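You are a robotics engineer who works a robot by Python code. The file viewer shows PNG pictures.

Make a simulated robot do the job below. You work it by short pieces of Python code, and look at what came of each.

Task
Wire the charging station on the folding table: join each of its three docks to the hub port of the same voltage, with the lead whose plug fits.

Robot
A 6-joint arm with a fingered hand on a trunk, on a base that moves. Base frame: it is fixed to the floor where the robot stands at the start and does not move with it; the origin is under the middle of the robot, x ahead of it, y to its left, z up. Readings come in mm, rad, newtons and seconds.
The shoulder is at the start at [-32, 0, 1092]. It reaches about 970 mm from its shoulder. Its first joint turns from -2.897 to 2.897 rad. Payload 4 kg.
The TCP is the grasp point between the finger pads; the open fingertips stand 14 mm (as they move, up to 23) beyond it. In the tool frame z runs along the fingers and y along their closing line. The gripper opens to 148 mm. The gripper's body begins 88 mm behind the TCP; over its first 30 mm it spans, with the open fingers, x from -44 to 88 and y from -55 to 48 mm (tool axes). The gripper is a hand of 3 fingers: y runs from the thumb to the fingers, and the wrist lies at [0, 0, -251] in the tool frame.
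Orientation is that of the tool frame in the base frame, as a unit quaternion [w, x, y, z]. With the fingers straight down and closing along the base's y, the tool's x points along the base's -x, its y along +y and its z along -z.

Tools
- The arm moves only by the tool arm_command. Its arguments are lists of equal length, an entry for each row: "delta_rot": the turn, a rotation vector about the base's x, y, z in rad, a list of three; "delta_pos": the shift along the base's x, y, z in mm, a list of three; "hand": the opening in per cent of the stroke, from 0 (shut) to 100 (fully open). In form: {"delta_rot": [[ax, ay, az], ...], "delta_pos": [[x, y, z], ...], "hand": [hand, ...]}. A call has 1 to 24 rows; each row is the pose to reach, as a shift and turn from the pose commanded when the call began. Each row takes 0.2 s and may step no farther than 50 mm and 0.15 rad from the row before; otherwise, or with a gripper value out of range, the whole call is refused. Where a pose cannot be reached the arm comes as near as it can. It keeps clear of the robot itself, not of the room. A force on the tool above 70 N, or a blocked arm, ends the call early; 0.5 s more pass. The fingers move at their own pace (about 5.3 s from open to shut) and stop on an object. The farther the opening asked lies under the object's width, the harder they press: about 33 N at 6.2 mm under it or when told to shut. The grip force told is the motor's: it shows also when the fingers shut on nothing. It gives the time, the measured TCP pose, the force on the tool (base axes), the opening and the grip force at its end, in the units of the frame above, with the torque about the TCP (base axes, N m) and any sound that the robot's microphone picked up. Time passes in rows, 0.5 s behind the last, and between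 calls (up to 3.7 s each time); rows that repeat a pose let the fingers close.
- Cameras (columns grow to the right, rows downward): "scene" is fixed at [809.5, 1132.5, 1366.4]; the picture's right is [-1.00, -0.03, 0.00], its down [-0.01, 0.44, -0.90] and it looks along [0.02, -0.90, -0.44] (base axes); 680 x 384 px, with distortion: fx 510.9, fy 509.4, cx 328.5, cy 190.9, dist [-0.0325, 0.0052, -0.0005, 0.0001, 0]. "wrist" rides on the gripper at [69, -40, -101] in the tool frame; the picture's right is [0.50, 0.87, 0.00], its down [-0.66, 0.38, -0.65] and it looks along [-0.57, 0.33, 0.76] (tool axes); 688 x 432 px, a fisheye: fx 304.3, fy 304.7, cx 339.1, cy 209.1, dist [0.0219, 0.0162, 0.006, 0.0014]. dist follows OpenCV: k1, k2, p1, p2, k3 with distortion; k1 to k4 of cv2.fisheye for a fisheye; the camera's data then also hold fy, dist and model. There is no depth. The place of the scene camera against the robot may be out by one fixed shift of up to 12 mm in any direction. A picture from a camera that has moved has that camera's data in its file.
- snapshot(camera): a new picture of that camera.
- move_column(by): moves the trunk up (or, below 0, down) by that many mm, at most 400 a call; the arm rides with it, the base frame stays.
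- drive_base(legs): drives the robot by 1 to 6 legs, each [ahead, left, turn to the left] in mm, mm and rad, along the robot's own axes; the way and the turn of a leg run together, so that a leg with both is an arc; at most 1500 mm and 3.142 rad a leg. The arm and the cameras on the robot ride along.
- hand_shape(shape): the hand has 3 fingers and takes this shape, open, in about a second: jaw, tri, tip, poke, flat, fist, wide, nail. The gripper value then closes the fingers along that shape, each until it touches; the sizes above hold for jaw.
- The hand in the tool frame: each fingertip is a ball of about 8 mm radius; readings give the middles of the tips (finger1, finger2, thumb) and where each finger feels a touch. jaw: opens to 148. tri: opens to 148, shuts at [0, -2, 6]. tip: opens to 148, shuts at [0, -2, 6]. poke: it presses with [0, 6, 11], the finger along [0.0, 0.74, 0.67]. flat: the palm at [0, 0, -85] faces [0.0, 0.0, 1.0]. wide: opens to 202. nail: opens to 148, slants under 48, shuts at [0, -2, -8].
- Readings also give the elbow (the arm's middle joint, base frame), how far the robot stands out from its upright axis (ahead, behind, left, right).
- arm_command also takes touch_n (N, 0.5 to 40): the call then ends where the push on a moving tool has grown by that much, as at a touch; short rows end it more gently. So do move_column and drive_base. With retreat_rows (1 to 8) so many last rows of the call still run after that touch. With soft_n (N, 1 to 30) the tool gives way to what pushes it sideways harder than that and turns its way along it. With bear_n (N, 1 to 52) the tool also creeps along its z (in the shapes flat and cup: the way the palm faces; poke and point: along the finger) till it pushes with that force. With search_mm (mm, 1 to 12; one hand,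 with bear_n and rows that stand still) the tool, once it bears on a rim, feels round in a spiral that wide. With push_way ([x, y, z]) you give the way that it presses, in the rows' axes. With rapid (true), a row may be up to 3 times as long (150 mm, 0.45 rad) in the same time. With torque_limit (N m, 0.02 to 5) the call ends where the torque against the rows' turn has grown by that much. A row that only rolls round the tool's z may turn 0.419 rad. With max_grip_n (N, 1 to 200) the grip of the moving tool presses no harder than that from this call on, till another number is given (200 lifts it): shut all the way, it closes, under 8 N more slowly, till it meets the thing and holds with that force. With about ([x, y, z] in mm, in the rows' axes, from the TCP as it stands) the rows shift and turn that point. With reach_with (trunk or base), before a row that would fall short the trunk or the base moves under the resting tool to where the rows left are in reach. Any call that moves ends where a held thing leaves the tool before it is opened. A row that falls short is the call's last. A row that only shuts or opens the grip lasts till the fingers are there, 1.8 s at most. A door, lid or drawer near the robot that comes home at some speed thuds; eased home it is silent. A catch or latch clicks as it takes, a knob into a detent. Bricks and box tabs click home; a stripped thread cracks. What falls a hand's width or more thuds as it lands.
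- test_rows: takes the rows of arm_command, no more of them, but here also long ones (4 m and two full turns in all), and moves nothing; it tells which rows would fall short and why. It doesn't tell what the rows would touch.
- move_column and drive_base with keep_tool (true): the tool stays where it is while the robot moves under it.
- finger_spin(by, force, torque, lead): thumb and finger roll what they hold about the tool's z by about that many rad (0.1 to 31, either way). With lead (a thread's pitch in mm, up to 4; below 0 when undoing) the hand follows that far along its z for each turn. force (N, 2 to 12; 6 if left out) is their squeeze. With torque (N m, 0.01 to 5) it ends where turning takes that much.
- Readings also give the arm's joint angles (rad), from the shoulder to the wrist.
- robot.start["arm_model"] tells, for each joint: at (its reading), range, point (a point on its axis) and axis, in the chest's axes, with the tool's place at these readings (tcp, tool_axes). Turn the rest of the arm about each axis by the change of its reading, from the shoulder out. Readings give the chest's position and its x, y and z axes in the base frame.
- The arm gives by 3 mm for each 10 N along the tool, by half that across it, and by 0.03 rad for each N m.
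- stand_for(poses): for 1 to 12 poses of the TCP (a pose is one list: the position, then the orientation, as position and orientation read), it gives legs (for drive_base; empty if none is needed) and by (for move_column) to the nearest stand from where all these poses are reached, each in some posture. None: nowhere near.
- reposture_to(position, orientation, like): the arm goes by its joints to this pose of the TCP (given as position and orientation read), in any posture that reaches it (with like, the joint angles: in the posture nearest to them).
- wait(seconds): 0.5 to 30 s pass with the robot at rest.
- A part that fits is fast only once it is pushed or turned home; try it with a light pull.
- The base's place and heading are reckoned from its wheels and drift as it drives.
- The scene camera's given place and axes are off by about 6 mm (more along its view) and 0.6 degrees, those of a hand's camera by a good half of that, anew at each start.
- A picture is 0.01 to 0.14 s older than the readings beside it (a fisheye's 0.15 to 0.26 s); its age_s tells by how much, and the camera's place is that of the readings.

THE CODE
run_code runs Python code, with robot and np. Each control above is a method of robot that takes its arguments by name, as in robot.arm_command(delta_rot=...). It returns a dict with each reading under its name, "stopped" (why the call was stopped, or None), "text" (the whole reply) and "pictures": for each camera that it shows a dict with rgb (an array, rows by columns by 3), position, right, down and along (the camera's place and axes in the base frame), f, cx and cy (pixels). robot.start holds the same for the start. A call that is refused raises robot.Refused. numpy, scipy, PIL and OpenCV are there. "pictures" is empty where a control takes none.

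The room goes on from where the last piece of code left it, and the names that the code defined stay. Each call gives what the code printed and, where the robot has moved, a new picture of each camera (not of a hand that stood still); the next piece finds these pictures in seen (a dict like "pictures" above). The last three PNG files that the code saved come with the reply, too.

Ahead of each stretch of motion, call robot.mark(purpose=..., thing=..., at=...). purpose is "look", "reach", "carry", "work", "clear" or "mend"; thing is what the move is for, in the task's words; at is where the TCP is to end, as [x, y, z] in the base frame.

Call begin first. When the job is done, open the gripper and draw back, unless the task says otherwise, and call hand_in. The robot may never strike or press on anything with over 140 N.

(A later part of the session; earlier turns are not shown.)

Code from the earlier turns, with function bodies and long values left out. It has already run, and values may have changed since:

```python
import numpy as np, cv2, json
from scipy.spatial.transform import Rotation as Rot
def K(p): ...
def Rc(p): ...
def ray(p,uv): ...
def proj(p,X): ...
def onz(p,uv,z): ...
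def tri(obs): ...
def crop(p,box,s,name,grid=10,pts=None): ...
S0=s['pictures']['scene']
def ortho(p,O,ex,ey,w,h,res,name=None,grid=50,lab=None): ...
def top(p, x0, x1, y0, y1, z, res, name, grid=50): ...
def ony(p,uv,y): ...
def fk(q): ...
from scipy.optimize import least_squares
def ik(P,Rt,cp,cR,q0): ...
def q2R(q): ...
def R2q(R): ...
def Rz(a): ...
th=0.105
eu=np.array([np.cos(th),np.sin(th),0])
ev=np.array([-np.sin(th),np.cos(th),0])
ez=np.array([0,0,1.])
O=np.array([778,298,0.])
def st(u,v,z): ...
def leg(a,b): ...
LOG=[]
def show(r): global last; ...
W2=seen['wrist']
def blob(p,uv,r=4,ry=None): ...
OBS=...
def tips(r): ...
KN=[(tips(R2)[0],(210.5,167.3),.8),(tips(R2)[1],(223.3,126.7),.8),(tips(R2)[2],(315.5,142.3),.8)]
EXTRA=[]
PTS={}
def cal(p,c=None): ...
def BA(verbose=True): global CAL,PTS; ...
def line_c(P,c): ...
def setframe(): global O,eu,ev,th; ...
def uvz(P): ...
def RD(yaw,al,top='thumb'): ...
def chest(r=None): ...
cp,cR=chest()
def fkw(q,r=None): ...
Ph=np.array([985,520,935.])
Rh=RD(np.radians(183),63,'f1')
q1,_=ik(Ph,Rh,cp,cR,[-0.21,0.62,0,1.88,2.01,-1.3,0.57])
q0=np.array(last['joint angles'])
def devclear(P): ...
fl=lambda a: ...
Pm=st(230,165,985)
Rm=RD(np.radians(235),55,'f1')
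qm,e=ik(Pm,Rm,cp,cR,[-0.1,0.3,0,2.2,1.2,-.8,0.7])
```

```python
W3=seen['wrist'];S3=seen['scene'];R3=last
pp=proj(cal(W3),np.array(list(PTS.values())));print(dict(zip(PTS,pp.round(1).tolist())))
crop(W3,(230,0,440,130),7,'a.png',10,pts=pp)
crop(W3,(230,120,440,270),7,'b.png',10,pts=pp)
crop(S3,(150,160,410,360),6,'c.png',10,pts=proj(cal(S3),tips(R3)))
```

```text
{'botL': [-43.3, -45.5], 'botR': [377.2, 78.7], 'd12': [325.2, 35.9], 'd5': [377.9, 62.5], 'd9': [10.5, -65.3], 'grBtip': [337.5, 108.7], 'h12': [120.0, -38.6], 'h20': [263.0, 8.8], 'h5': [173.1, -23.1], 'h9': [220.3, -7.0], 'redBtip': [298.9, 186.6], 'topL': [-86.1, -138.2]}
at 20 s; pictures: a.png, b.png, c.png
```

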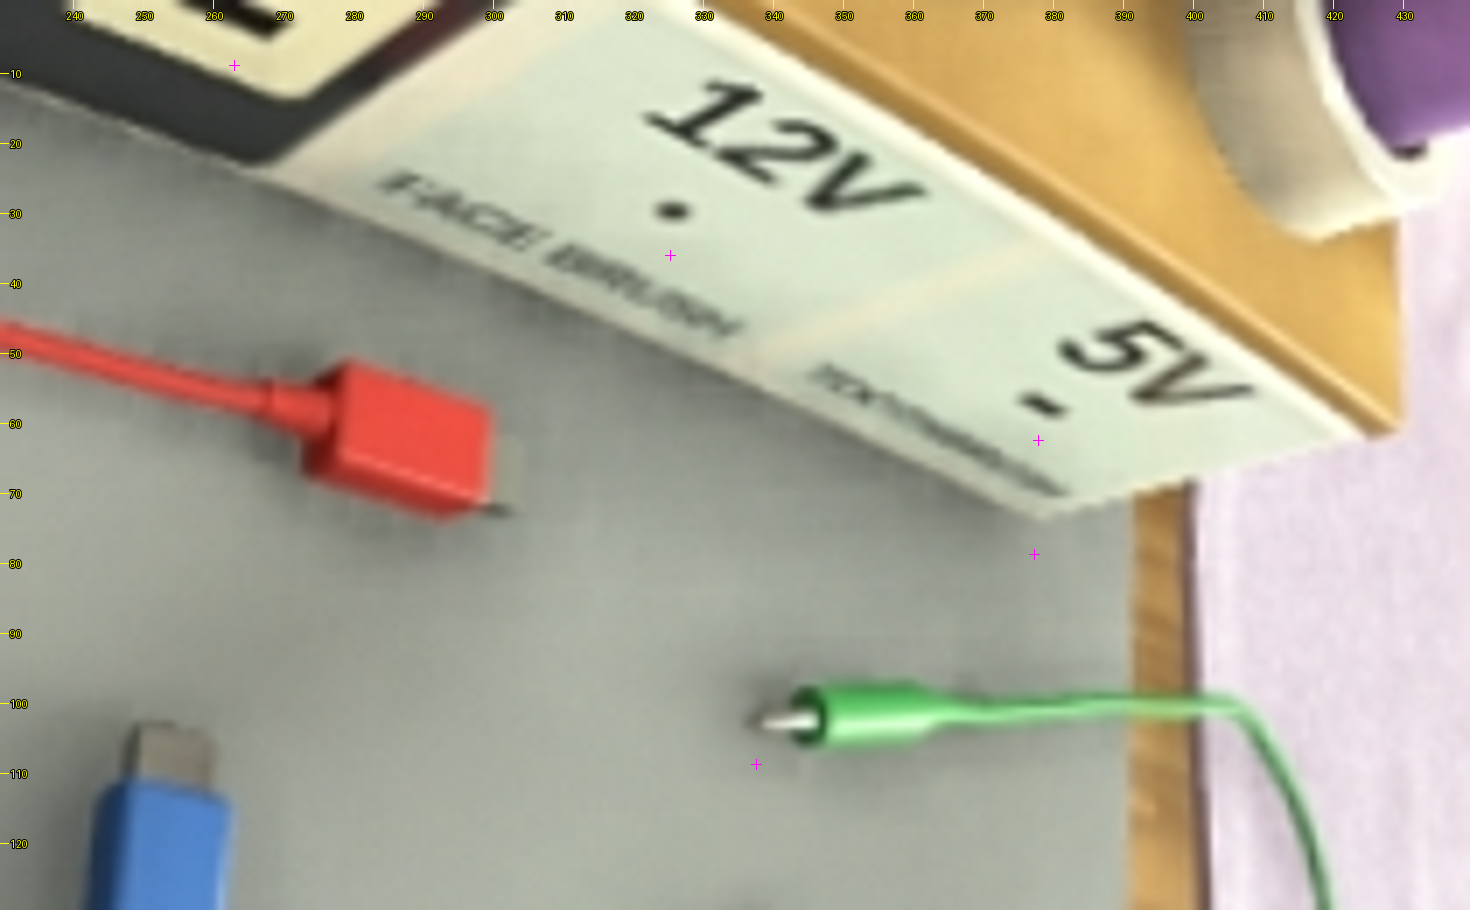

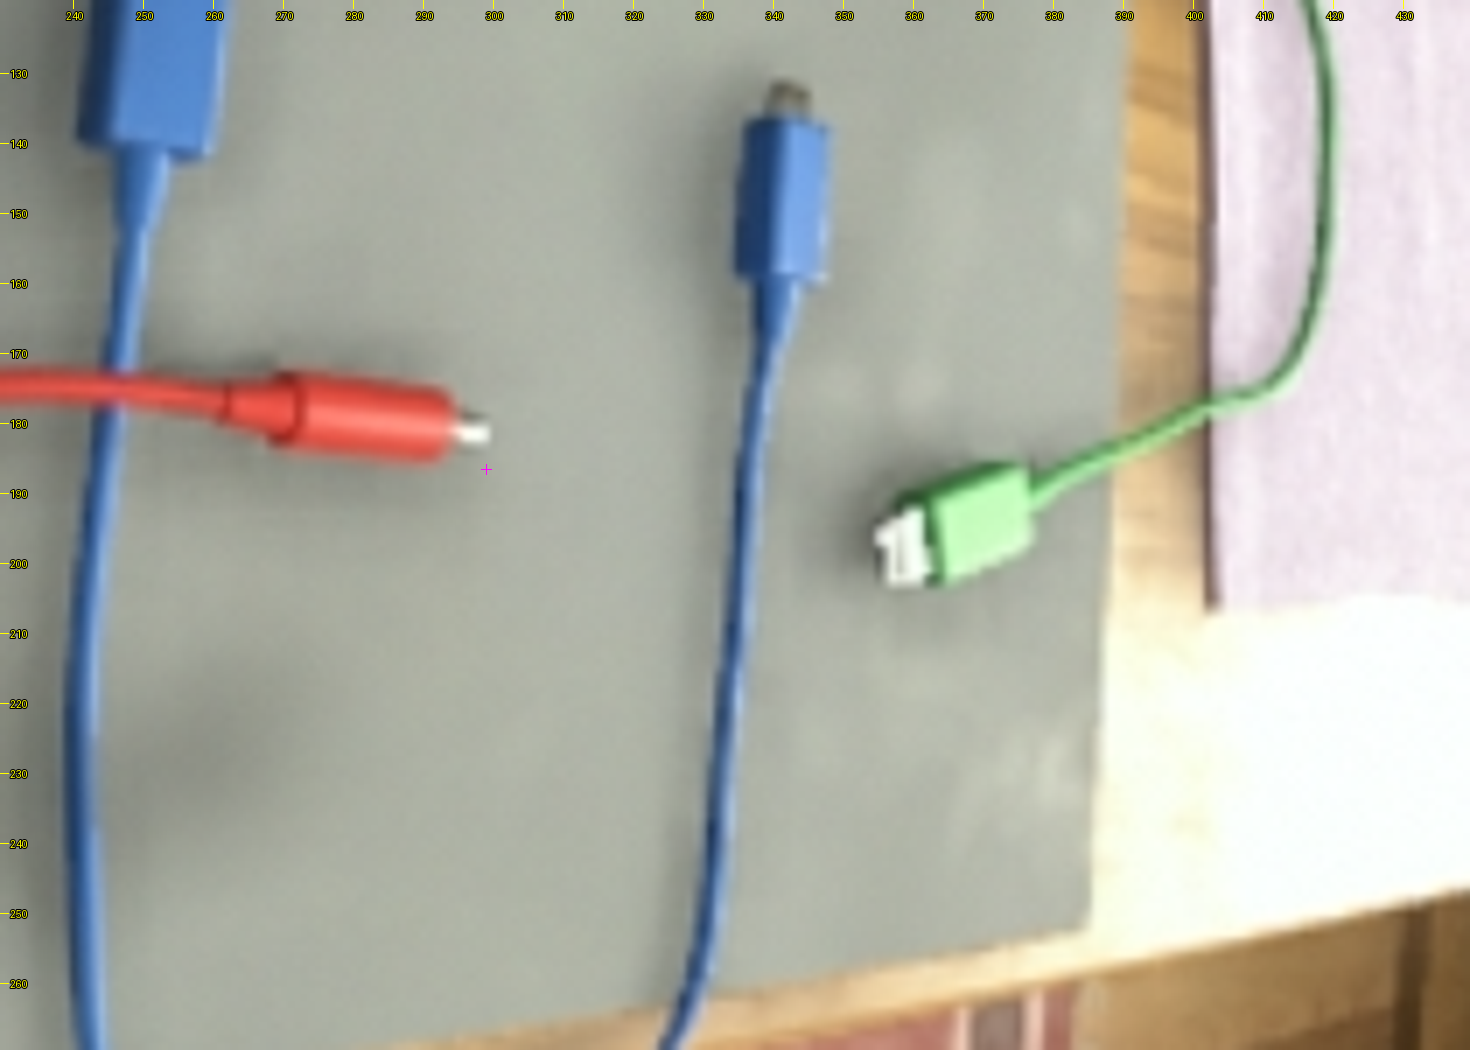

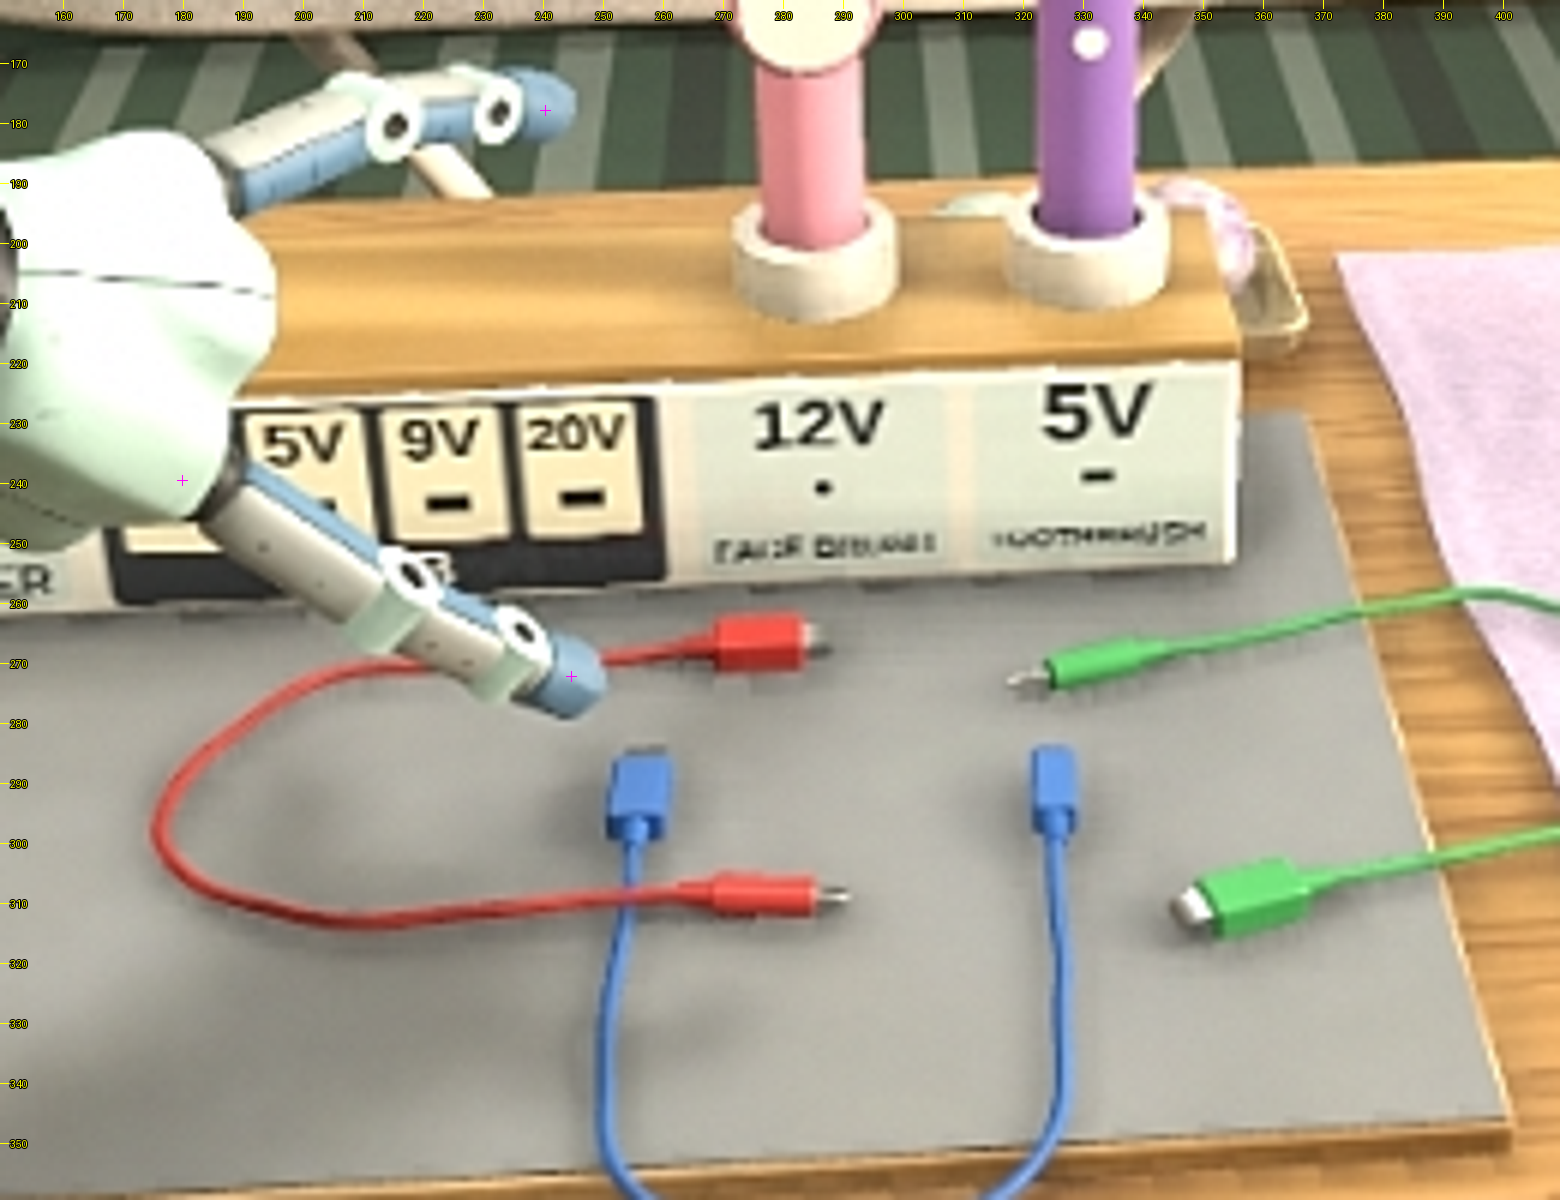

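```python
OBS+=[('d12',W3,blob(W3,(325.5,29.5),5,4)[0],.3),('d5',W3,blob(W3,(378.5,57.3),5,3)[0],.3),('botR',W3,(378.3,73.5),.8),('grBtip',W3,(336.3,102.3),.7),('redBtip',W3,(299,180.8),.7)]
OBS+=[('matNR',W3,(385,252.3),.7),('matNR',S0,(399.5,345.8),.7),('woodTR',W3,(429.5,60),.9),('woodTR',S0,(356,217.7),.9)]
KN+=[(tips(R3)[0],(239.5,177),.9),(tips(R3)[1],(244,272),.9)]
r=BA();setframe();print(th,O)
top(cal(W3),750,1130,340,600,826,0.27,'a.png',20)
top(cal(W2),750,1130,340,600,826,0.27,'b.png',20)
crop(W3,(80,70,620,340),3,'c.png',20,pts=proj(cal(W3),tips(R3)))
```

```text
cal [10.18 35.63 -2.19] [-2.06  3.84  7.98] [-0.87 -0.9   4.93] [ 1.59 -3.74  0.79] sd [1.74 1.88 2.01] [4.07 4.35 4.59] rms 0.3457073362618852
botL [1246.02  378.76  817.76] [3.44 4.4  4.74]
botR [796.26 323.7  818.51] [2.29 2.81 3.45]
d12 [926.28 340.41 853.31] [1.07 1.99 2.65]
d5 [839.26 329.82 853.26] [1.52 2.16 2.66]
d9 [1201.43  374.14  853.07] [1.49 2.39 2.72]
grBtip [864.98 394.33 816.91] [1.62 1.93 3.2 ]
h12 [1125.51  364.86  853.16] [1.12 2.15 2.73]
h20 [1001.2   349.59  853.19] [0.89 1.95 2.7 ]
h5 [1083.99  359.75  853.29] [0.96 2.06 2.71]
h9 [1042.95  354.79  852.95] [0.9  1.99 2.7 ]
matNR [730.02 570.94 812.18] [1.96 1.61 2.63]
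redBtip [903.17 496.23 816.75] [1.19 1.21 2.75]
topL [1246.21  378.36  893.73] [3.51 4.29 4.06]
woodTR [795.32 322.67 899.07] [2.43 2.85 2.93]
big []
0.12177075836469842 [796.58 324.59   0.  ]
at 20 s; pictures: a.png, b.png, c.png
```

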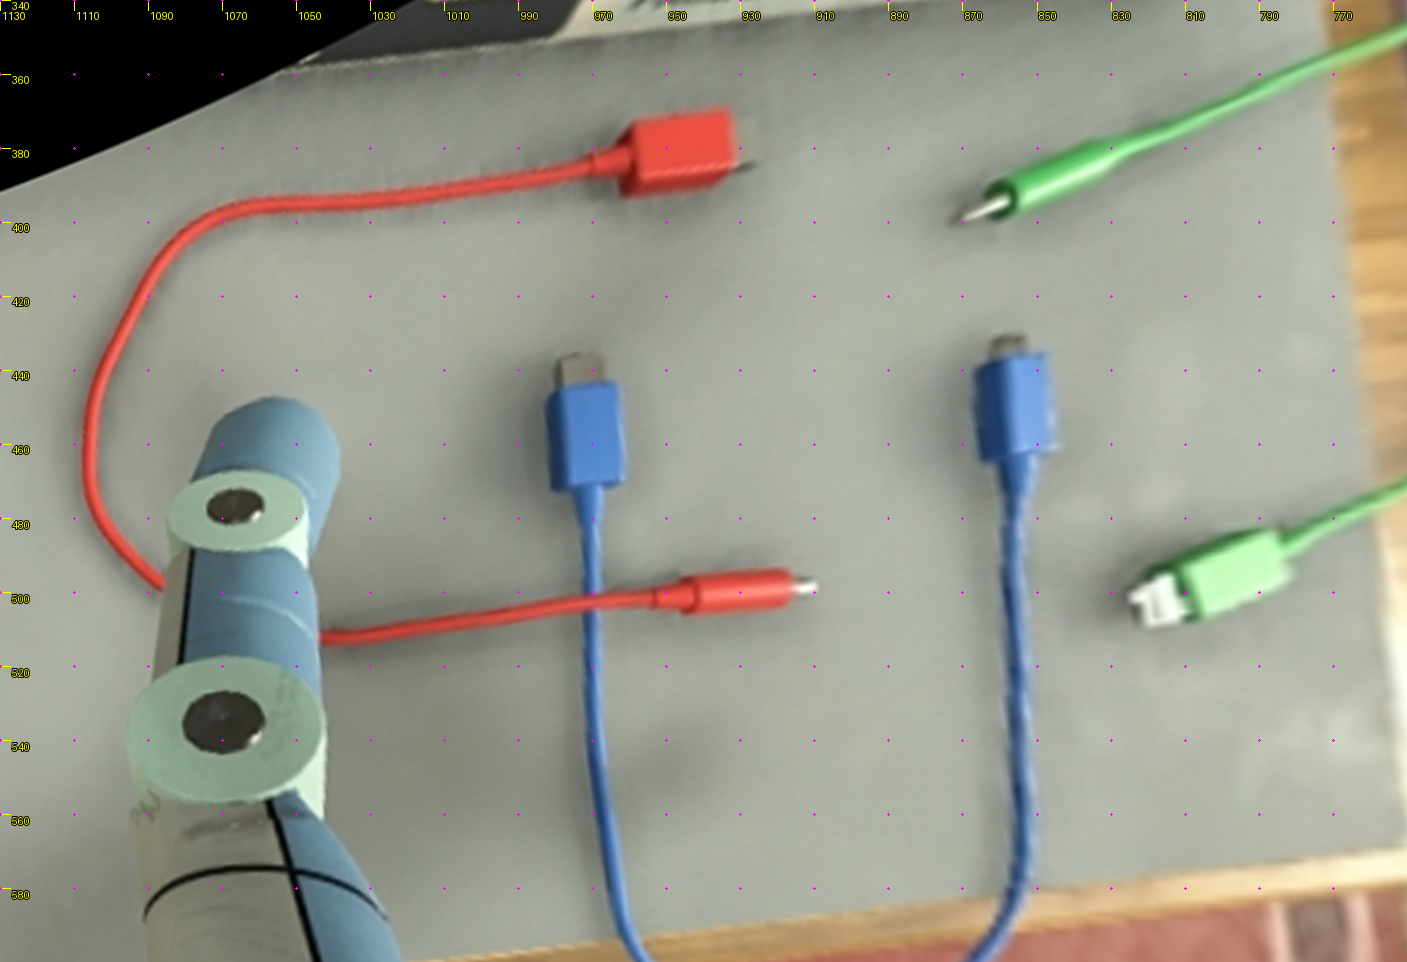

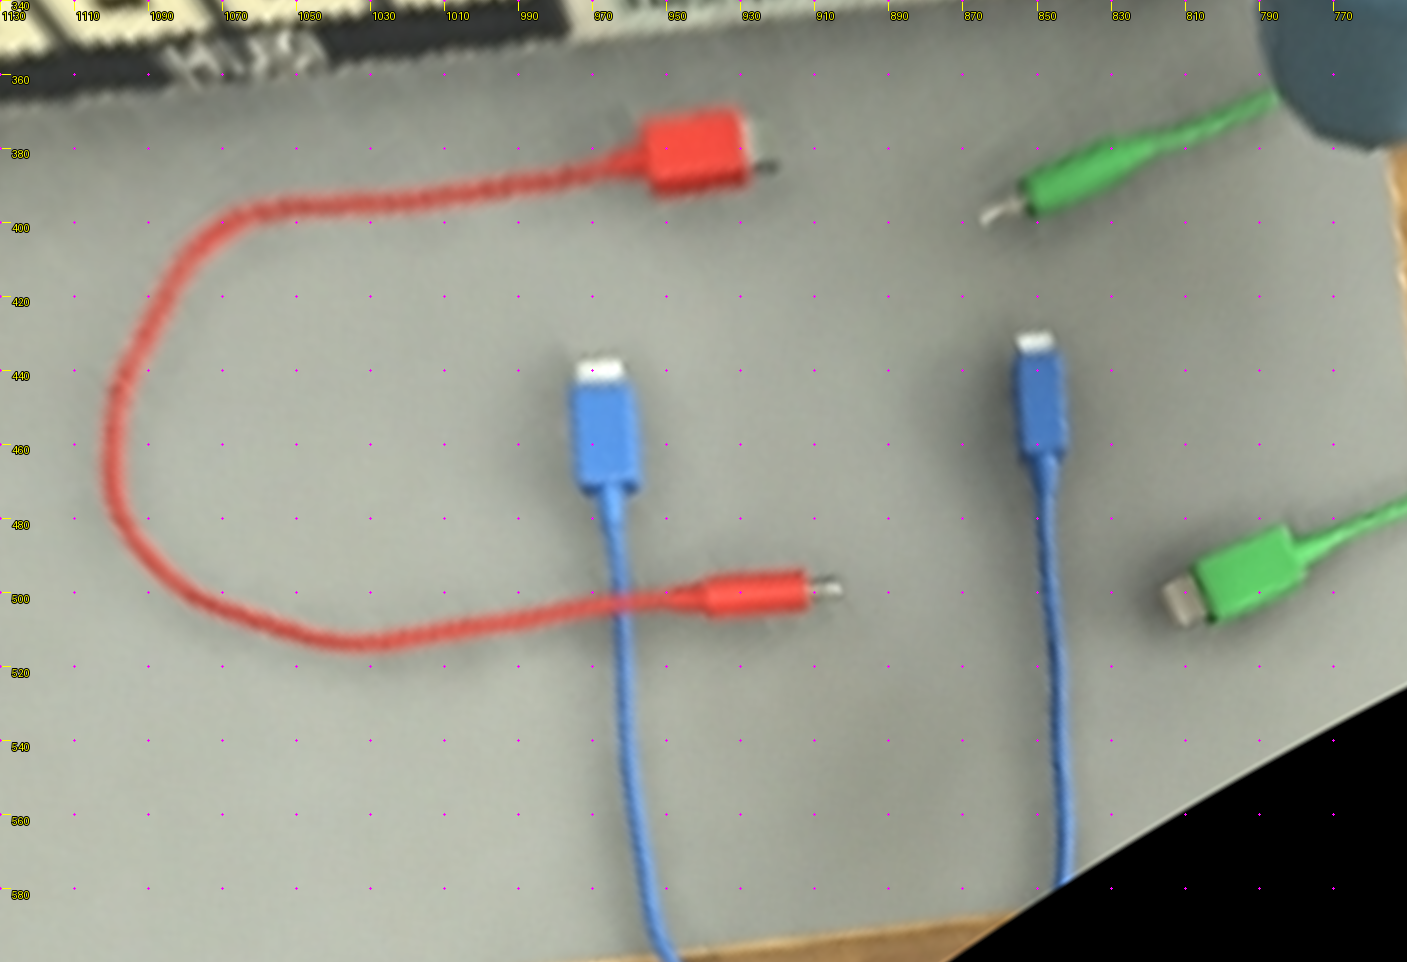

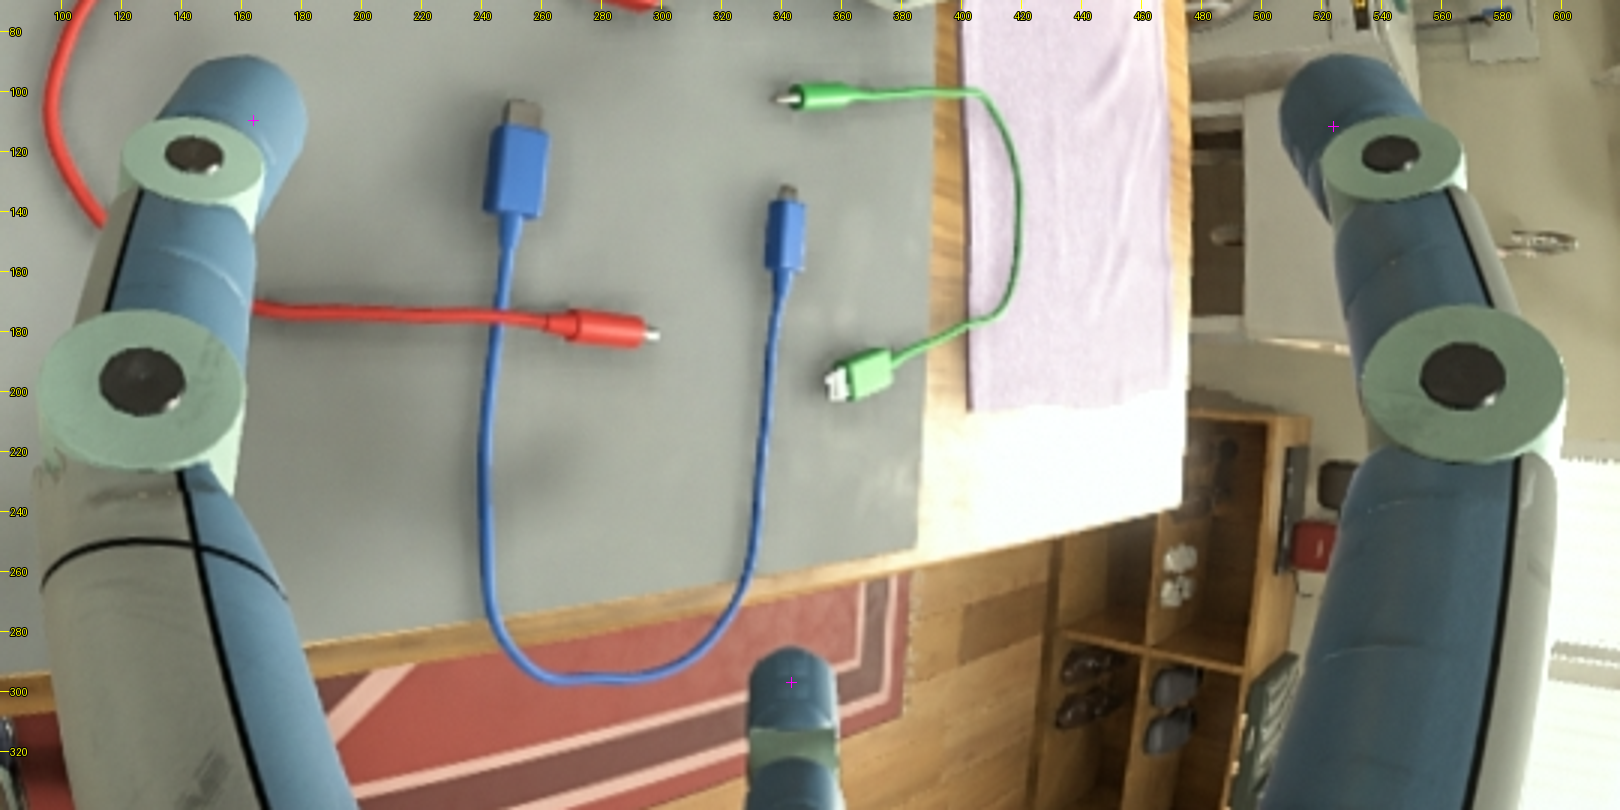

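```python
from scipy.ndimage import map_coordinates
from scipy.spatial import ConvexHull
def cmask(p,col):
    im=p['rgb'].astype(float);r,g,b=im[...,0],im[...,1],im[...,2]
    return {'r':r-(g+b)/2,'g':g-(r+b)/2,'b':b-(r*.4+g*.6)}[col]
def model(kind,d):
    L,W,H=d
    if kind=='box': return np.array([[x,y,z] for x in(-L/2,L/2) for y in(-W/2,W/2) for z in(-H/2,H/2)])
    return np.array([[x,W/2*np.cos(a),W/2*np.sin(a)] for x in(-L/2,L/2) for a in np.linspace(0,2*np.pi,24,endpoint=False)])
def PR(x): return Rot.from_euler('ZYX',x[3:6]).as_matrix()
def fitplug(pics,col,kind,x0,sig,iters=5,rng=5,verbose=True,maskfn=None):
    # x=[cx,cy,cz,yaw,pitch,roll,L,W,H]
    x0=np.array(x0,float);x=x0.copy();sig=np.array(sig,float);cps=[cal(p) for p in pics];M=[cmask(p,col) for p in pics]
    V=lambda x:x[:3]+model(kind,x[6:9])@PR(x).T
    for it in range(iters):
        S=[];rg=rng if it<2 else 3
        for ip,(p,m) in enumerate(zip(cps,M)):
            uv=proj(p,V(x));h=ConvexHull(uv).vertices;rows=[]
            rel=proj(p,x[:3]+np.outer(-x[6]/2-np.linspace(0,14,8),PR(x)[:,0]));sc=p['f']/np.linalg.norm(x[:3]-p['position'])
            pin=proj(p,x[:3]+np.outer(x[6]/2+np.linspace(0,9,6),PR(x)[:,0]));front=(p['position']-x[:3])@PR(x)[:,0]>x[6]/2
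            for i,j in zip(h,np.roll(h,-1)):
                e=uv[j]-uv[i];l=np.linalg.norm(e);n=np.array([e[1],-e[0]])/l
                k=max(1,int(l/1.5))
                for t in (np.arange(k)+.5)/k:
                    c=uv[i]+t*e
                    if kind=='box' and min(t,1-t)*l<1.3: continue
                    if np.linalg.norm(rel-c,axis=1).min()<4.2*sc+1: continue
                    if front and np.linalg.norm(pin-c,axis=1).min()<(6 if kind=='box' else 3)*sc+1: continue
                    if maskfn is not None and maskfn(ip,c): continue
                    ss=np.arange(-rg-2,rg+2.01,.25);q=c+ss[:,None]*n;v=map_coordinates(m,[q[:,1],q[:,0]],order=1)
                    g=v[:-8]-v[8:];a=np.argmax(g)+4
                    if g.max()<18 or a<8 or a>len(ss)-9: continue
                    hi,lo=v[a-6],v[a+8]
                    if lo>0.45*hi: continue
                    mid=(hi+lo)/2;b=a-6+np.argmax(v[a-6:a+9]<mid)
                    s_=ss[b-1]+.25*(v[b-1]-mid)/(v[b-1]-v[b]+1e-9);rows.append([i,j,t,*n,*(c+s_*n),np.sqrt(min(1,l/k/1.5))])
            S.append(np.array(rows).reshape(-1,8))
        def f(x):
            r=[(x-x0)/sig]
            for p,R_ in zip(cps,S):
                if len(R_)==0: continue
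                uv=proj(p,V(x));i=R_[:,0].astype(int);j=R_[:,1].astype(int);c=uv[i]+R_[:,2:3]*(uv[j]-uv[i])
                r.append(((c-R_[:,5:7])*R_[:,3:5]).sum(1)*R_[:,7]/.5)
            return np.concatenate(r)
        r=least_squares(f,x,loss='soft_l1',x_scale=[1,1,1,.05,.05,.05,1,1,1]);x=r.x
    if verbose:
        sd=np.sqrt(np.diag(np.linalg.inv(r.jac.T@r.jac)))
        print(col,kind,x[:3],'ypr',np.degrees(x[3:6]),'dims',x[6:],'n',[len(a) for a in S],'rms %.2f'%np.sqrt((r.fun[9:]**2).mean()),'sd',sd[:3],np.degrees(sd[3:6]))
    return x
sg=[5,5,5,.2,.02,.02,3,3,3];rad=np.radians
PL={}
for n,col,kind,uv2,uv3,yaw,d in [('rA','r','box',(271.5,147.5),(286,62),187,(26,17,10)),('rB','r','cyl',(305,81.5),(281,179),183,(26,11,11)),('bA','b','box',(312,119),(252,126.5),-86,(26,17,10)),('bC','b','box',(240,81),(341,148),-86,(26,12,9)),('gA','g','box',(221,34.5),(369,194),23,(26,17,10)),('gB','g','cyl',(217.5,112),(353,101.5),23,(26,10,10))]:
    X,_=tri([(cal(W2),uv2),(cal(W3),uv3)]);PL[n]=fitplug([W2,W3,S3],col,kind,[*X,rad(yaw),0,0,*d],sg)
```

```text
r box [943.63 377.17 818.87] ypr [187.74  -0.02  -0.05] dims [26.15 15.47 10.51] n [16, 36, 14] rms 0.29 sd [0.39 0.36 0.49] [1.13 1.1  1.1 ]
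r cyl [926.33 498.64 819.08] ypr [185.88   6.85   0.03] dims [26.42 10.56 11.  ] n [34, 40, 30] rms 0.55 sd [0.91 0.15 0.31] [0.7  1.78 1.15]
b box [967.96 455.63 817.38] ypr [-85.99  -0.24  -0.54] dims [27.41 16.39  9.47] n [24, 38, 12] rms 0.36 sd [0.12 0.2  0.3 ] [0.79 1.03 1.24]
b box [848.15 446.23 817.33] ypr [-85.59  -0.43   0.24] dims [25.9  12.21  9.44] n [21, 27, 10] rms 0.42 sd [0.21 1.47 0.28] [1.26 1.12 1.16]
g box [792.25 493.88 818.76] ypr [24.34 -0.19  0.38] dims [26.85 15.59 10.09] n [21, 14, 14] rms 0.81 sd [0.71 0.38 0.33] [1.37 1.09 1.17]
g cyl [838.41 383.96 819.35] ypr [22.91  0.1  -0.08] dims [25.89 10.68 10.  ] n [23, 17, 17] rms 0.34 sd [1.48 0.68 0.39] [1.22 1.08 1.15]
at 20 s; pictures: none, as the robot has not moved
```

```python
from scipy.spatial.transform import Slerp
CP,CR=Pm.copy(),Rm.copy()
def meas(r=None):
    r=r or last;return np.array(r['position']),q2R(r['orientation'])
def mkrows(way,n=None,vp=28,vr=.09,ease=True):
    Ps=[CP]+[np.array(w[0],float) for w in way];Rs=[CR]+[w[1] for w in way]
    seg=[max(np.linalg.norm(Ps[i+1]-Ps[i])/vp,Rot.from_matrix(Rs[i+1]@Rs[i].T).magnitude()/vr,1e-6) for i in range(len(way))]
    T=np.r_[0,np.cumsum(seg)];n=n or int(max(2,np.ceil(T[-1]*(1.25 if ease else 1))))
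    s_=np.arange(1,n+1)/n
    if ease: s_=.5*s_+.5*(3*s_**2-2*s_**3)
    t=np.minimum(s_*T[-1],T[-1]);P=np.stack([np.interp(t,T,np.array(Ps)[:,k]) for k in range(3)],1)
    if len(way)>1 and n>4:
        Q=np.vstack([CP,P]);Q[1:-1]=.25*Q[:-2]+.5*Q[1:-1]+.25*Q[2:];P=Q[1:]
    return P,Slerp(T,Rot.from_matrix(Rs))(t).as_matrix()
def send(P,R,hand,test=False,quiet=False,**kw):
    global CP,CR,last
    H=[hand]*len(P) if np.isscalar(hand) else list(hand)
    for a in range(0,len(P),24):
        args=dict(delta_pos=[fl(p-CP) for p in P[a:a+24]],delta_rot=[fl(Rot.from_matrix(r@CR.T).as_rotvec()) for r in R[a:a+24]],hand=[float(h/148*100) for h in H[a:a+24]])
        if test: print(robot.test_rows(**args)['text']);return
        r=robot.arm_command(**args,**kw);last=r;LOG.append({k:v for k,v in r.items() if k!='pictures'})
        CP,CR=P[a:a+24][-1].copy(),R[a:a+24][-1].copy()
        p,Rm_=meas(r);err=p-CP;er=np.degrees(Rot.from_matrix(Rm_@CR.T).as_rotvec())
        bad=r['stopped'] or np.linalg.norm(err)>6
        if bad or 'bear_n' in kw: CP,CR=p,Rm_
        if bad: break
    skip=('elbow','trunk','stands','chest','shape','orientation')
    print('\n'.join(l for l in r['text'].split('\n') if not l.startswith(skip)));print('err',err,er,'F(uvz)',np.array([eu,ev,ez])@r['wrist_force'])
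    return r
def go(way,hand,n=None,vp=28,vr=.09,hold=0,ease=True,**kw):
    P,R=mkrows(way,n,vp,vr,ease)
    if hold: P=np.vstack([P]+[P[-1:]]*hold);R=np.concatenate([R]+[R[-1:]]*hold)
    return send(P,R,hand,**kw)
GT=Rz(2*np.pi/3)   # pinch frame in tool frame
def tcp_for(pinch,R,W): return np.array(pinch)-R@GT@np.array([0,(W/2+8)/.866/2,6.2])
x=PL['rB'];a=np.array([np.cos(x[3]),np.sin(x[3]),0]);Rg=RD(x[3],61,'f1')
Pg=tcp_for(x[:3]-5*a+2*ez,Rg,10.5);print(Pg)
go([(Pg+40*ez-15*a,Rg)],34,n=20,test=True)
go([(Pg+40*ez-15*a,Rg)],34,n=20)
```

```text
[933.01 499.32 830.77]
every row is in reach
fingertips at the last pose, as now bent (base frame): [[903.0, 496.0, 940.0], [955.0, 573.0, 832.0], [970.0, 432.0, 832.0]]
time: 24.5
position: [949.1, 501.2, 870.2]
wrist_force: [-0.4, -0.4, -0.3]
torque: [0.03, 0.03, -0.01]
grip_width: 32.4
gripper_force: 0.0
fingertips: [[22.0, 12.0, 6.0], [-20.5, 12.1, 6.1], [0.2, -25.1, 5.1]]
joint angles: [-0.141, 0.726, 0.0, 1.888, 1.897, -1.176, 0.651]
joints allow a turn about the tool's z of: [2.269, -3.665]
robot x, y, heading: [1046.1, 952.1, -1.456]
err [ 1.17  0.34 -0.57] [ 0.22  0.01 -0.06] F(uvz) [-0.45 -0.35 -0.3 ]
at 25 s; pictures: scene, wrist
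```

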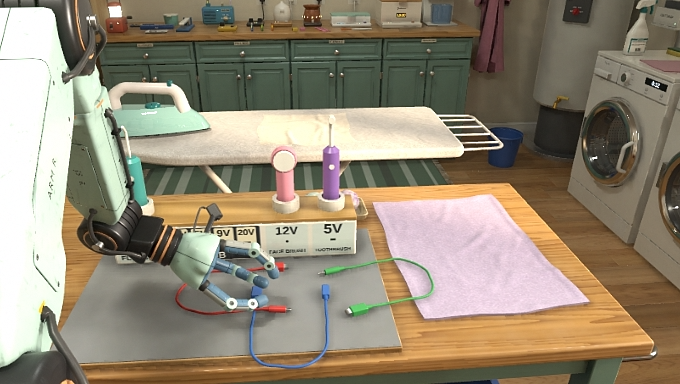

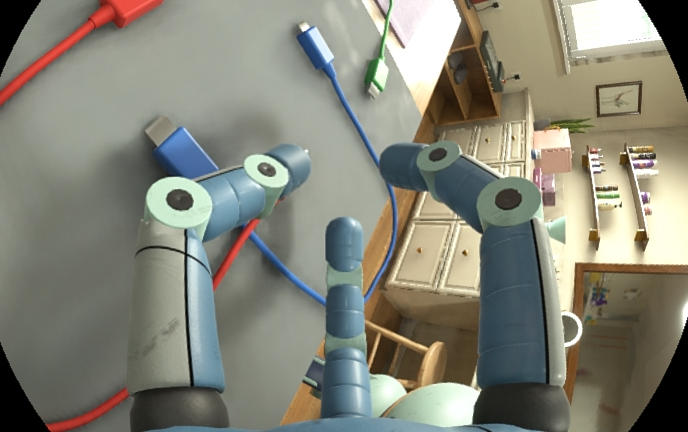

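```python
W4=seen['wrist'];S4=seen['scene'];R4=last
def toolcam(p,r):
    q=cal(p);P,R=meas(r);q['position']=R.T@(q['position']-P)
    for k in('right','down','along'): q[k]=R.T@q[k]
    return q
def onplane(p,uv,P0,n):
    o,d=ray(p,uv);return o+d*((np.array(P0)-o)@n)/(d@n)
T4=toolcam(W4,R4);print(T4['position'])
for uv in [(126.5,196.5),(143.8,121),(179,199),(266,169)]: print(uv,onplane(T4,uv,[8.5,0,0],np.array([1.,0,0])))
crop(W4,(130,90,450,300),5,'a.png',10,pts=np.vstack([proj(cal(W4),tips(R4)),proj(cal(W4),PTS['redBtip'])]))
crop(S4,(140,190,320,330),8,'b.png',10,pts=proj(cal(S4),tips(R4)))
x=PL['bC'];y=PL['gA']
crop(W4,(270,0,450,130),8,'c.png',10,pts=np.vstack([proj(cal(W4),x[:3]+model('box',x[6:])@PR(x).T),proj(cal(W4),y[:3]+model('box',y[6:])@PR(y).T),proj(cal(W4),PTS['matNR'])]))
```

```text
[ 66.62 -38.96 -96.86]
(126.5, 196.5) [  8.5  -64.36 -48.37]
(143.8, 121) [  8.5  -76.65 -17.75]
(179, 199) [  8.5  -52.47 -42.18]
(266, 169) [  8.5  -33.49 -15.09]
at 25 s; pictures: a.png, b.png, c.png
```

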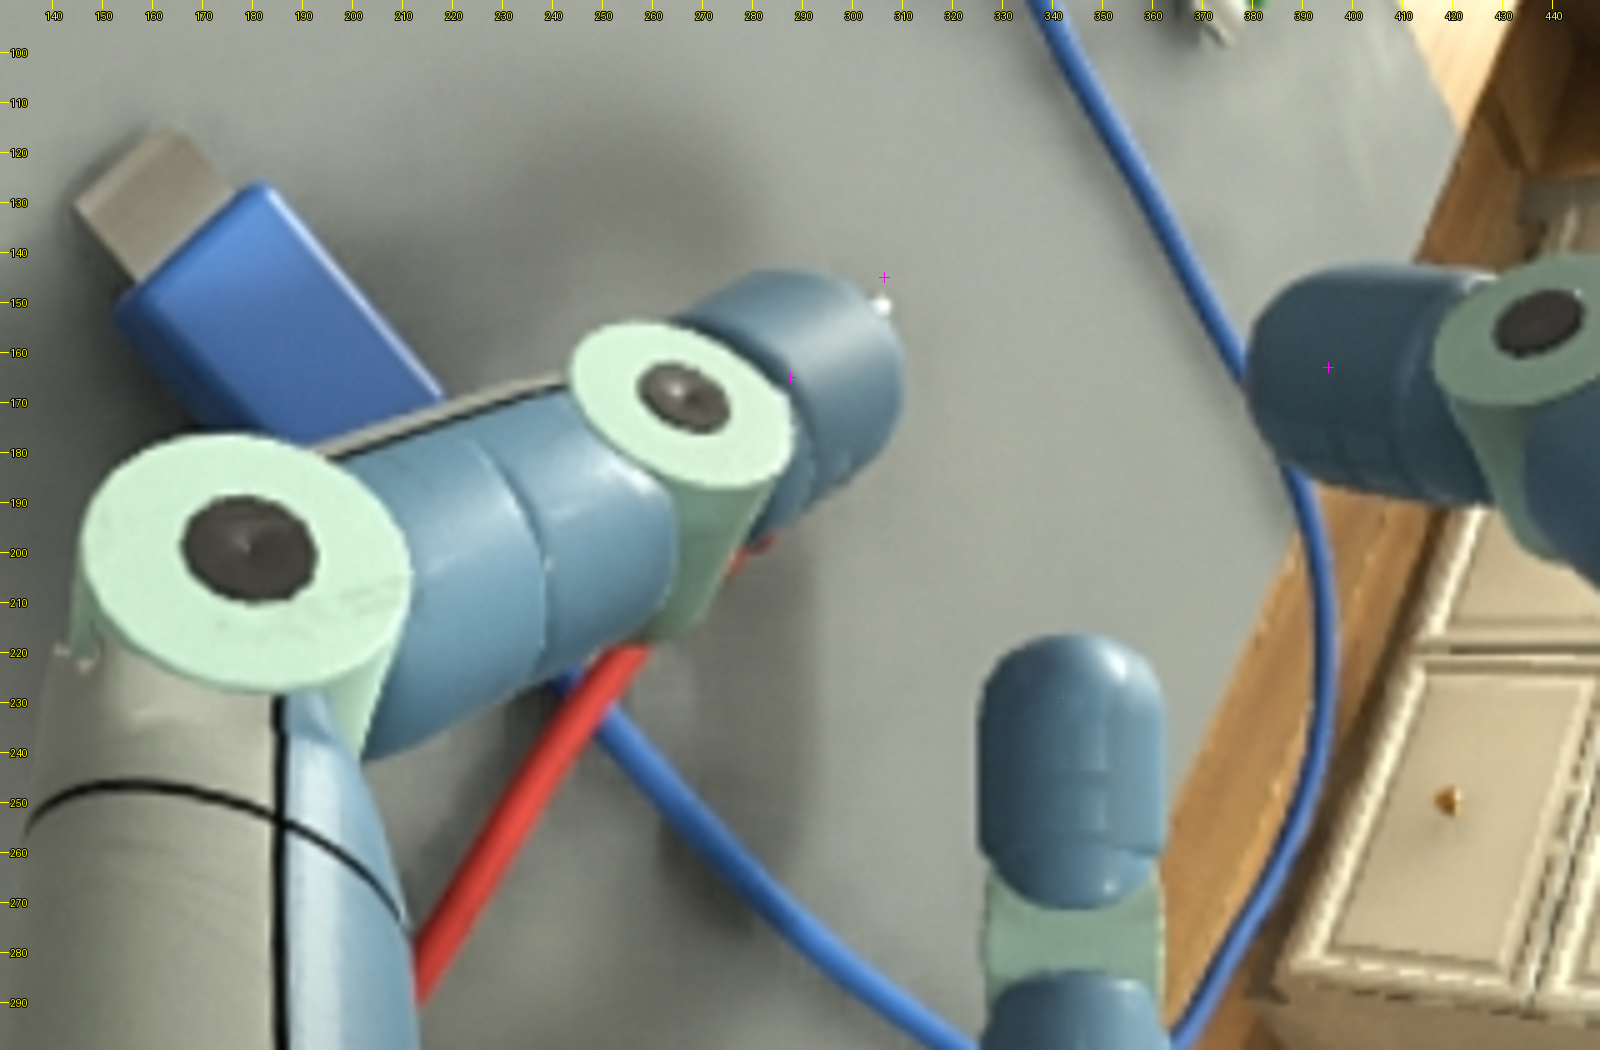

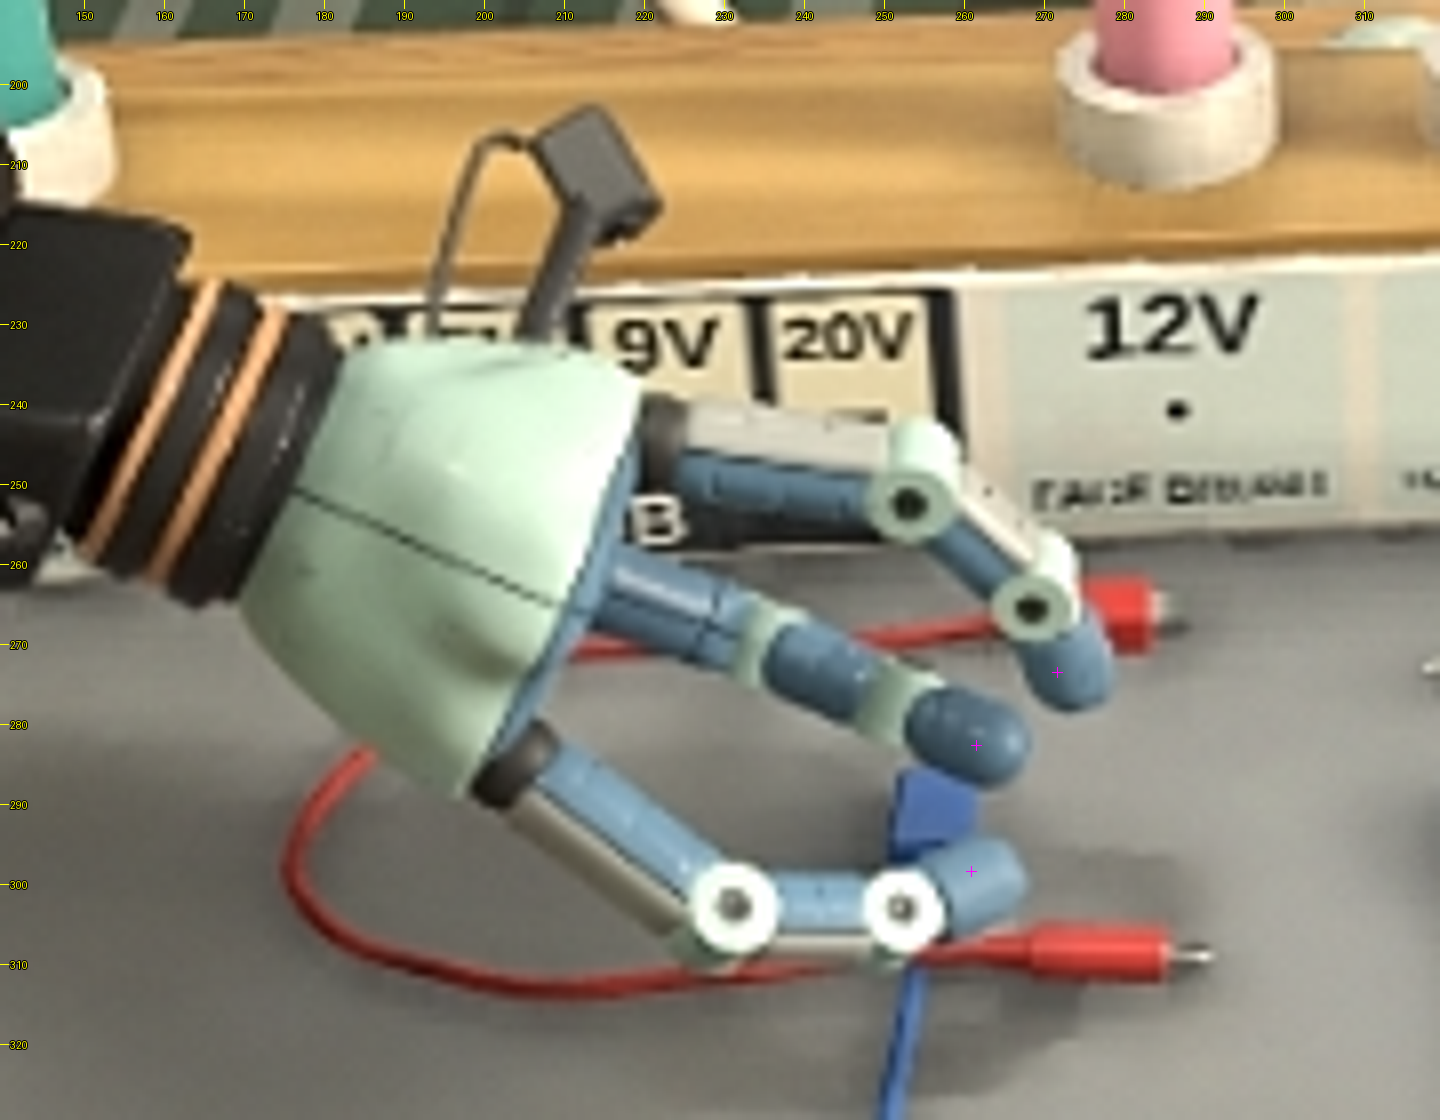

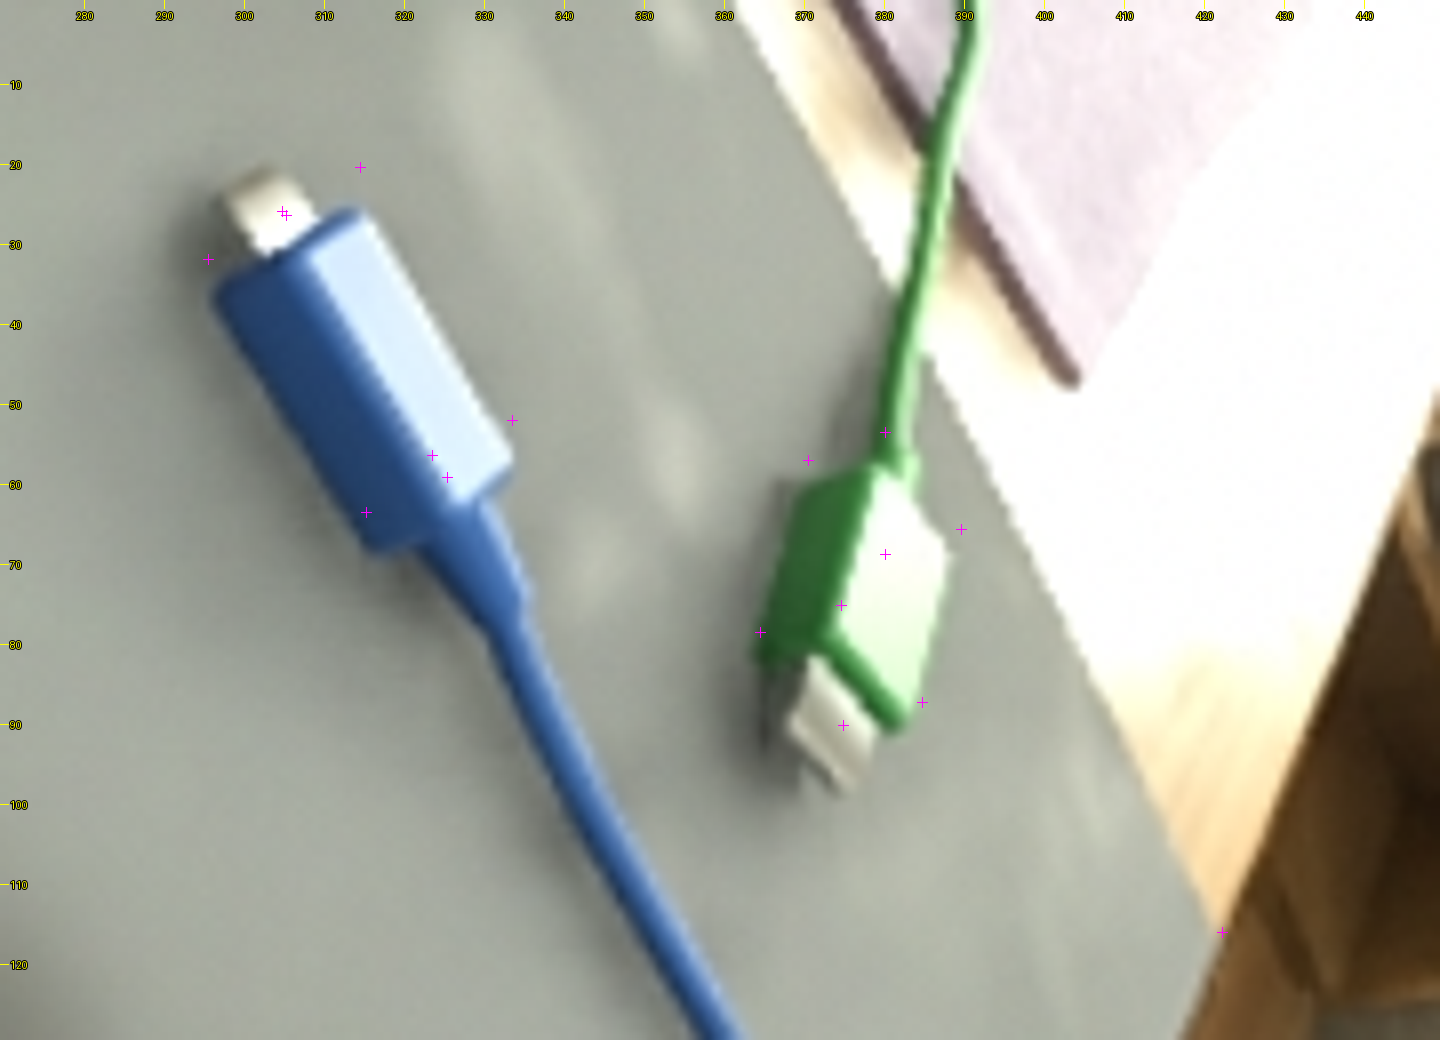

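```python
KN+=[(tips(R4)[0],(273.3,273),.6),(tips(R4)[2],(263,282.3),.6),(tips(R4)[1],(262.5,299.7),.6)]
KW=[(W4,tips(R4)[0],(400,164.3),1.5),(W4,tips(R4)[2],(289,164.5),1.5),(W4,tips(R4)[1],(343.7,234.7),1.5),(W3,tips(R3)[2],(162,107.5),2),(W3,tips(R3)[0],(526,107.5),2),(W3,tips(R3)[1],(343.6,299.5),2)]
EXTRA.append(lambda P,c:np.concatenate([(proj(cal(p,c),X)[0]-uv)/s_ for p,X,uv,s_ in KW]))
OBS+=[('matNR',W4,(421.3,118),.8)]
KIND=dict(rA='box',rB='cyl',bA='box',bC='box',gA='box',gB='cyl')
for n,pics in dict(bC=[W2,W3,W4,S0],bA=[W2,W3,S0],rA=[W2,W3,S0],rB=[W2,W3,S0],gA=[W2,W3,S0]).items():
    for p in pics:
        x=fitplug([p],n[0],KIND[n],PL[n],[4,4,4,.01,.01,.01,.1,.1,.1],rng=7,verbose=False)
        OBS.append(('c'+n,p,proj(cal(p),x[:3])[0],.5))
OBS.append(('cgA',W4,(376,74.3),.9))
r=BA();setframe();print(th,O)
for n in PL:
    if 'c'+n in PTS: PL[n][:3]=PTS['c'+n]
    PL[n]=fitplug([W2,W3,S0]+([W4] if n=='bC' else []),n[0],KIND[n],PL[n],[3,3,3,.2,.1,.02,2,2,2])
x=PL['bA'];y=PL['rB']
crop(W4,(130,90,450,300),5,'a.png',10,pts=np.vstack([proj(cal(W4),tips(R4)),proj(cal(W4),PTS['redBtip']),proj(cal(W4),x[:3]+model('box',x[6:])@PR(x).T),proj(cal(W4),y[:3]+model('cyl',y[6:])@PR(y).T)]))
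```

```text
cal [14.49 35.02 -4.27] [-2.93 -0.97  0.08] [-1.59 -2.26  5.83] [-3.19 -4.12 10.67] sd [0.55 0.7  0.89] [2.52 2.34 4.93] rms 0.961174621154705
botL [1245.61  376.46  819.94] [3.22 4.15 4.  ]
botR [796.78 326.55 819.89] [1.79 2.31 2.31]
cbA [968.56 455.6  818.88] [0.55 0.71 1.47]
cbC [849.96 448.34 819.  ] [0.87 0.81 0.89]
cgA [793.7  495.18 818.3 ] [1.06 0.98 1.15]
crA [943.66 378.17 820.56] [0.66 1.14 1.66]
crB [927.35 498.36 819.18] [0.7  0.58 1.29]
d12 [925.96 341.84 854.67] [0.66 1.   1.21]
d5 [839.46 332.38 854.53] [0.83 1.32 1.21]
d9 [1201.05  371.99  854.63] [1.03 1.86 1.41]
grBtip [865.65 395.79 818.24] [1.21 1.37 1.95]
h12 [1125.01  363.67  854.63] [0.8  1.45 1.42]
h20 [1000.77  350.    854.46] [0.65 0.99 1.33]
h5 [1083.48  359.09  854.69] [0.72 1.25 1.38]
h9 [1042.47  354.66  854.29] [0.65 1.09 1.36]
matNR [732.8  572.55 811.54] [1.5  1.18 1.17]
redBtip [904.4  496.39 817.52] [1.01 0.78 1.65]
topL [1245.53  375.88  895.51] [3.27 4.08 3.45]
woodTR [795.31 325.33 899.73] [1.99 2.38 2.  ]
big [('cbC', 36, array([ 0.05, -4.07]))]
0.10912349326638482 [796.72 327.69   0.  ]
r box [942.98 377.5  819.7 ] ypr [187.81   1.45  -0.01] dims [26.27 15.34 10.5 ] n [19, 36, 16] rms 0.27 sd [0.34 0.31 0.44] [1.53 2.35 1.09]
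r cyl [927.52 498.5  819.61] ypr [185.41   8.27   0.03] dims [26.54 10.6  11.  ] n [34, 40, 30] rms 0.35 sd [0.74 0.13 0.31] [0.63 1.64 1.15]
b box [968.57 455.57 819.09] ypr [-86.73   0.15  -0.79] dims [27.16 16.35  8.99] n [24, 39, 12] rms 0.35 sd [0.12 0.2  0.28] [0.93 1.9  1.13]
b box [849.1  449.19 817.19] ypr [-85.35  -0.7    0.66] dims [28.83 11.63 10.92] n [24, 30, 12, 34] rms 1.30 sd [0.18 0.18 0.23] [1.5  1.47 1.22]
g box [793.53 494.96 818.94] ypr [23.19 -1.02  0.55] dims [26.25 15.6  10.18] n [22, 15, 14] rms 0.85 sd [0.76 0.37 0.33] [1.52 2.73 1.1 ]
g cyl [838.8  385.39 819.85] ypr [21.9   0.75 -0.09] dims [26.14 10.67 10.  ] n [23, 16, 19] rms 0.33 sd [1.09 0.51 0.39] [1.6  2.64 1.15]
at 25 s; pictures: a.png
```

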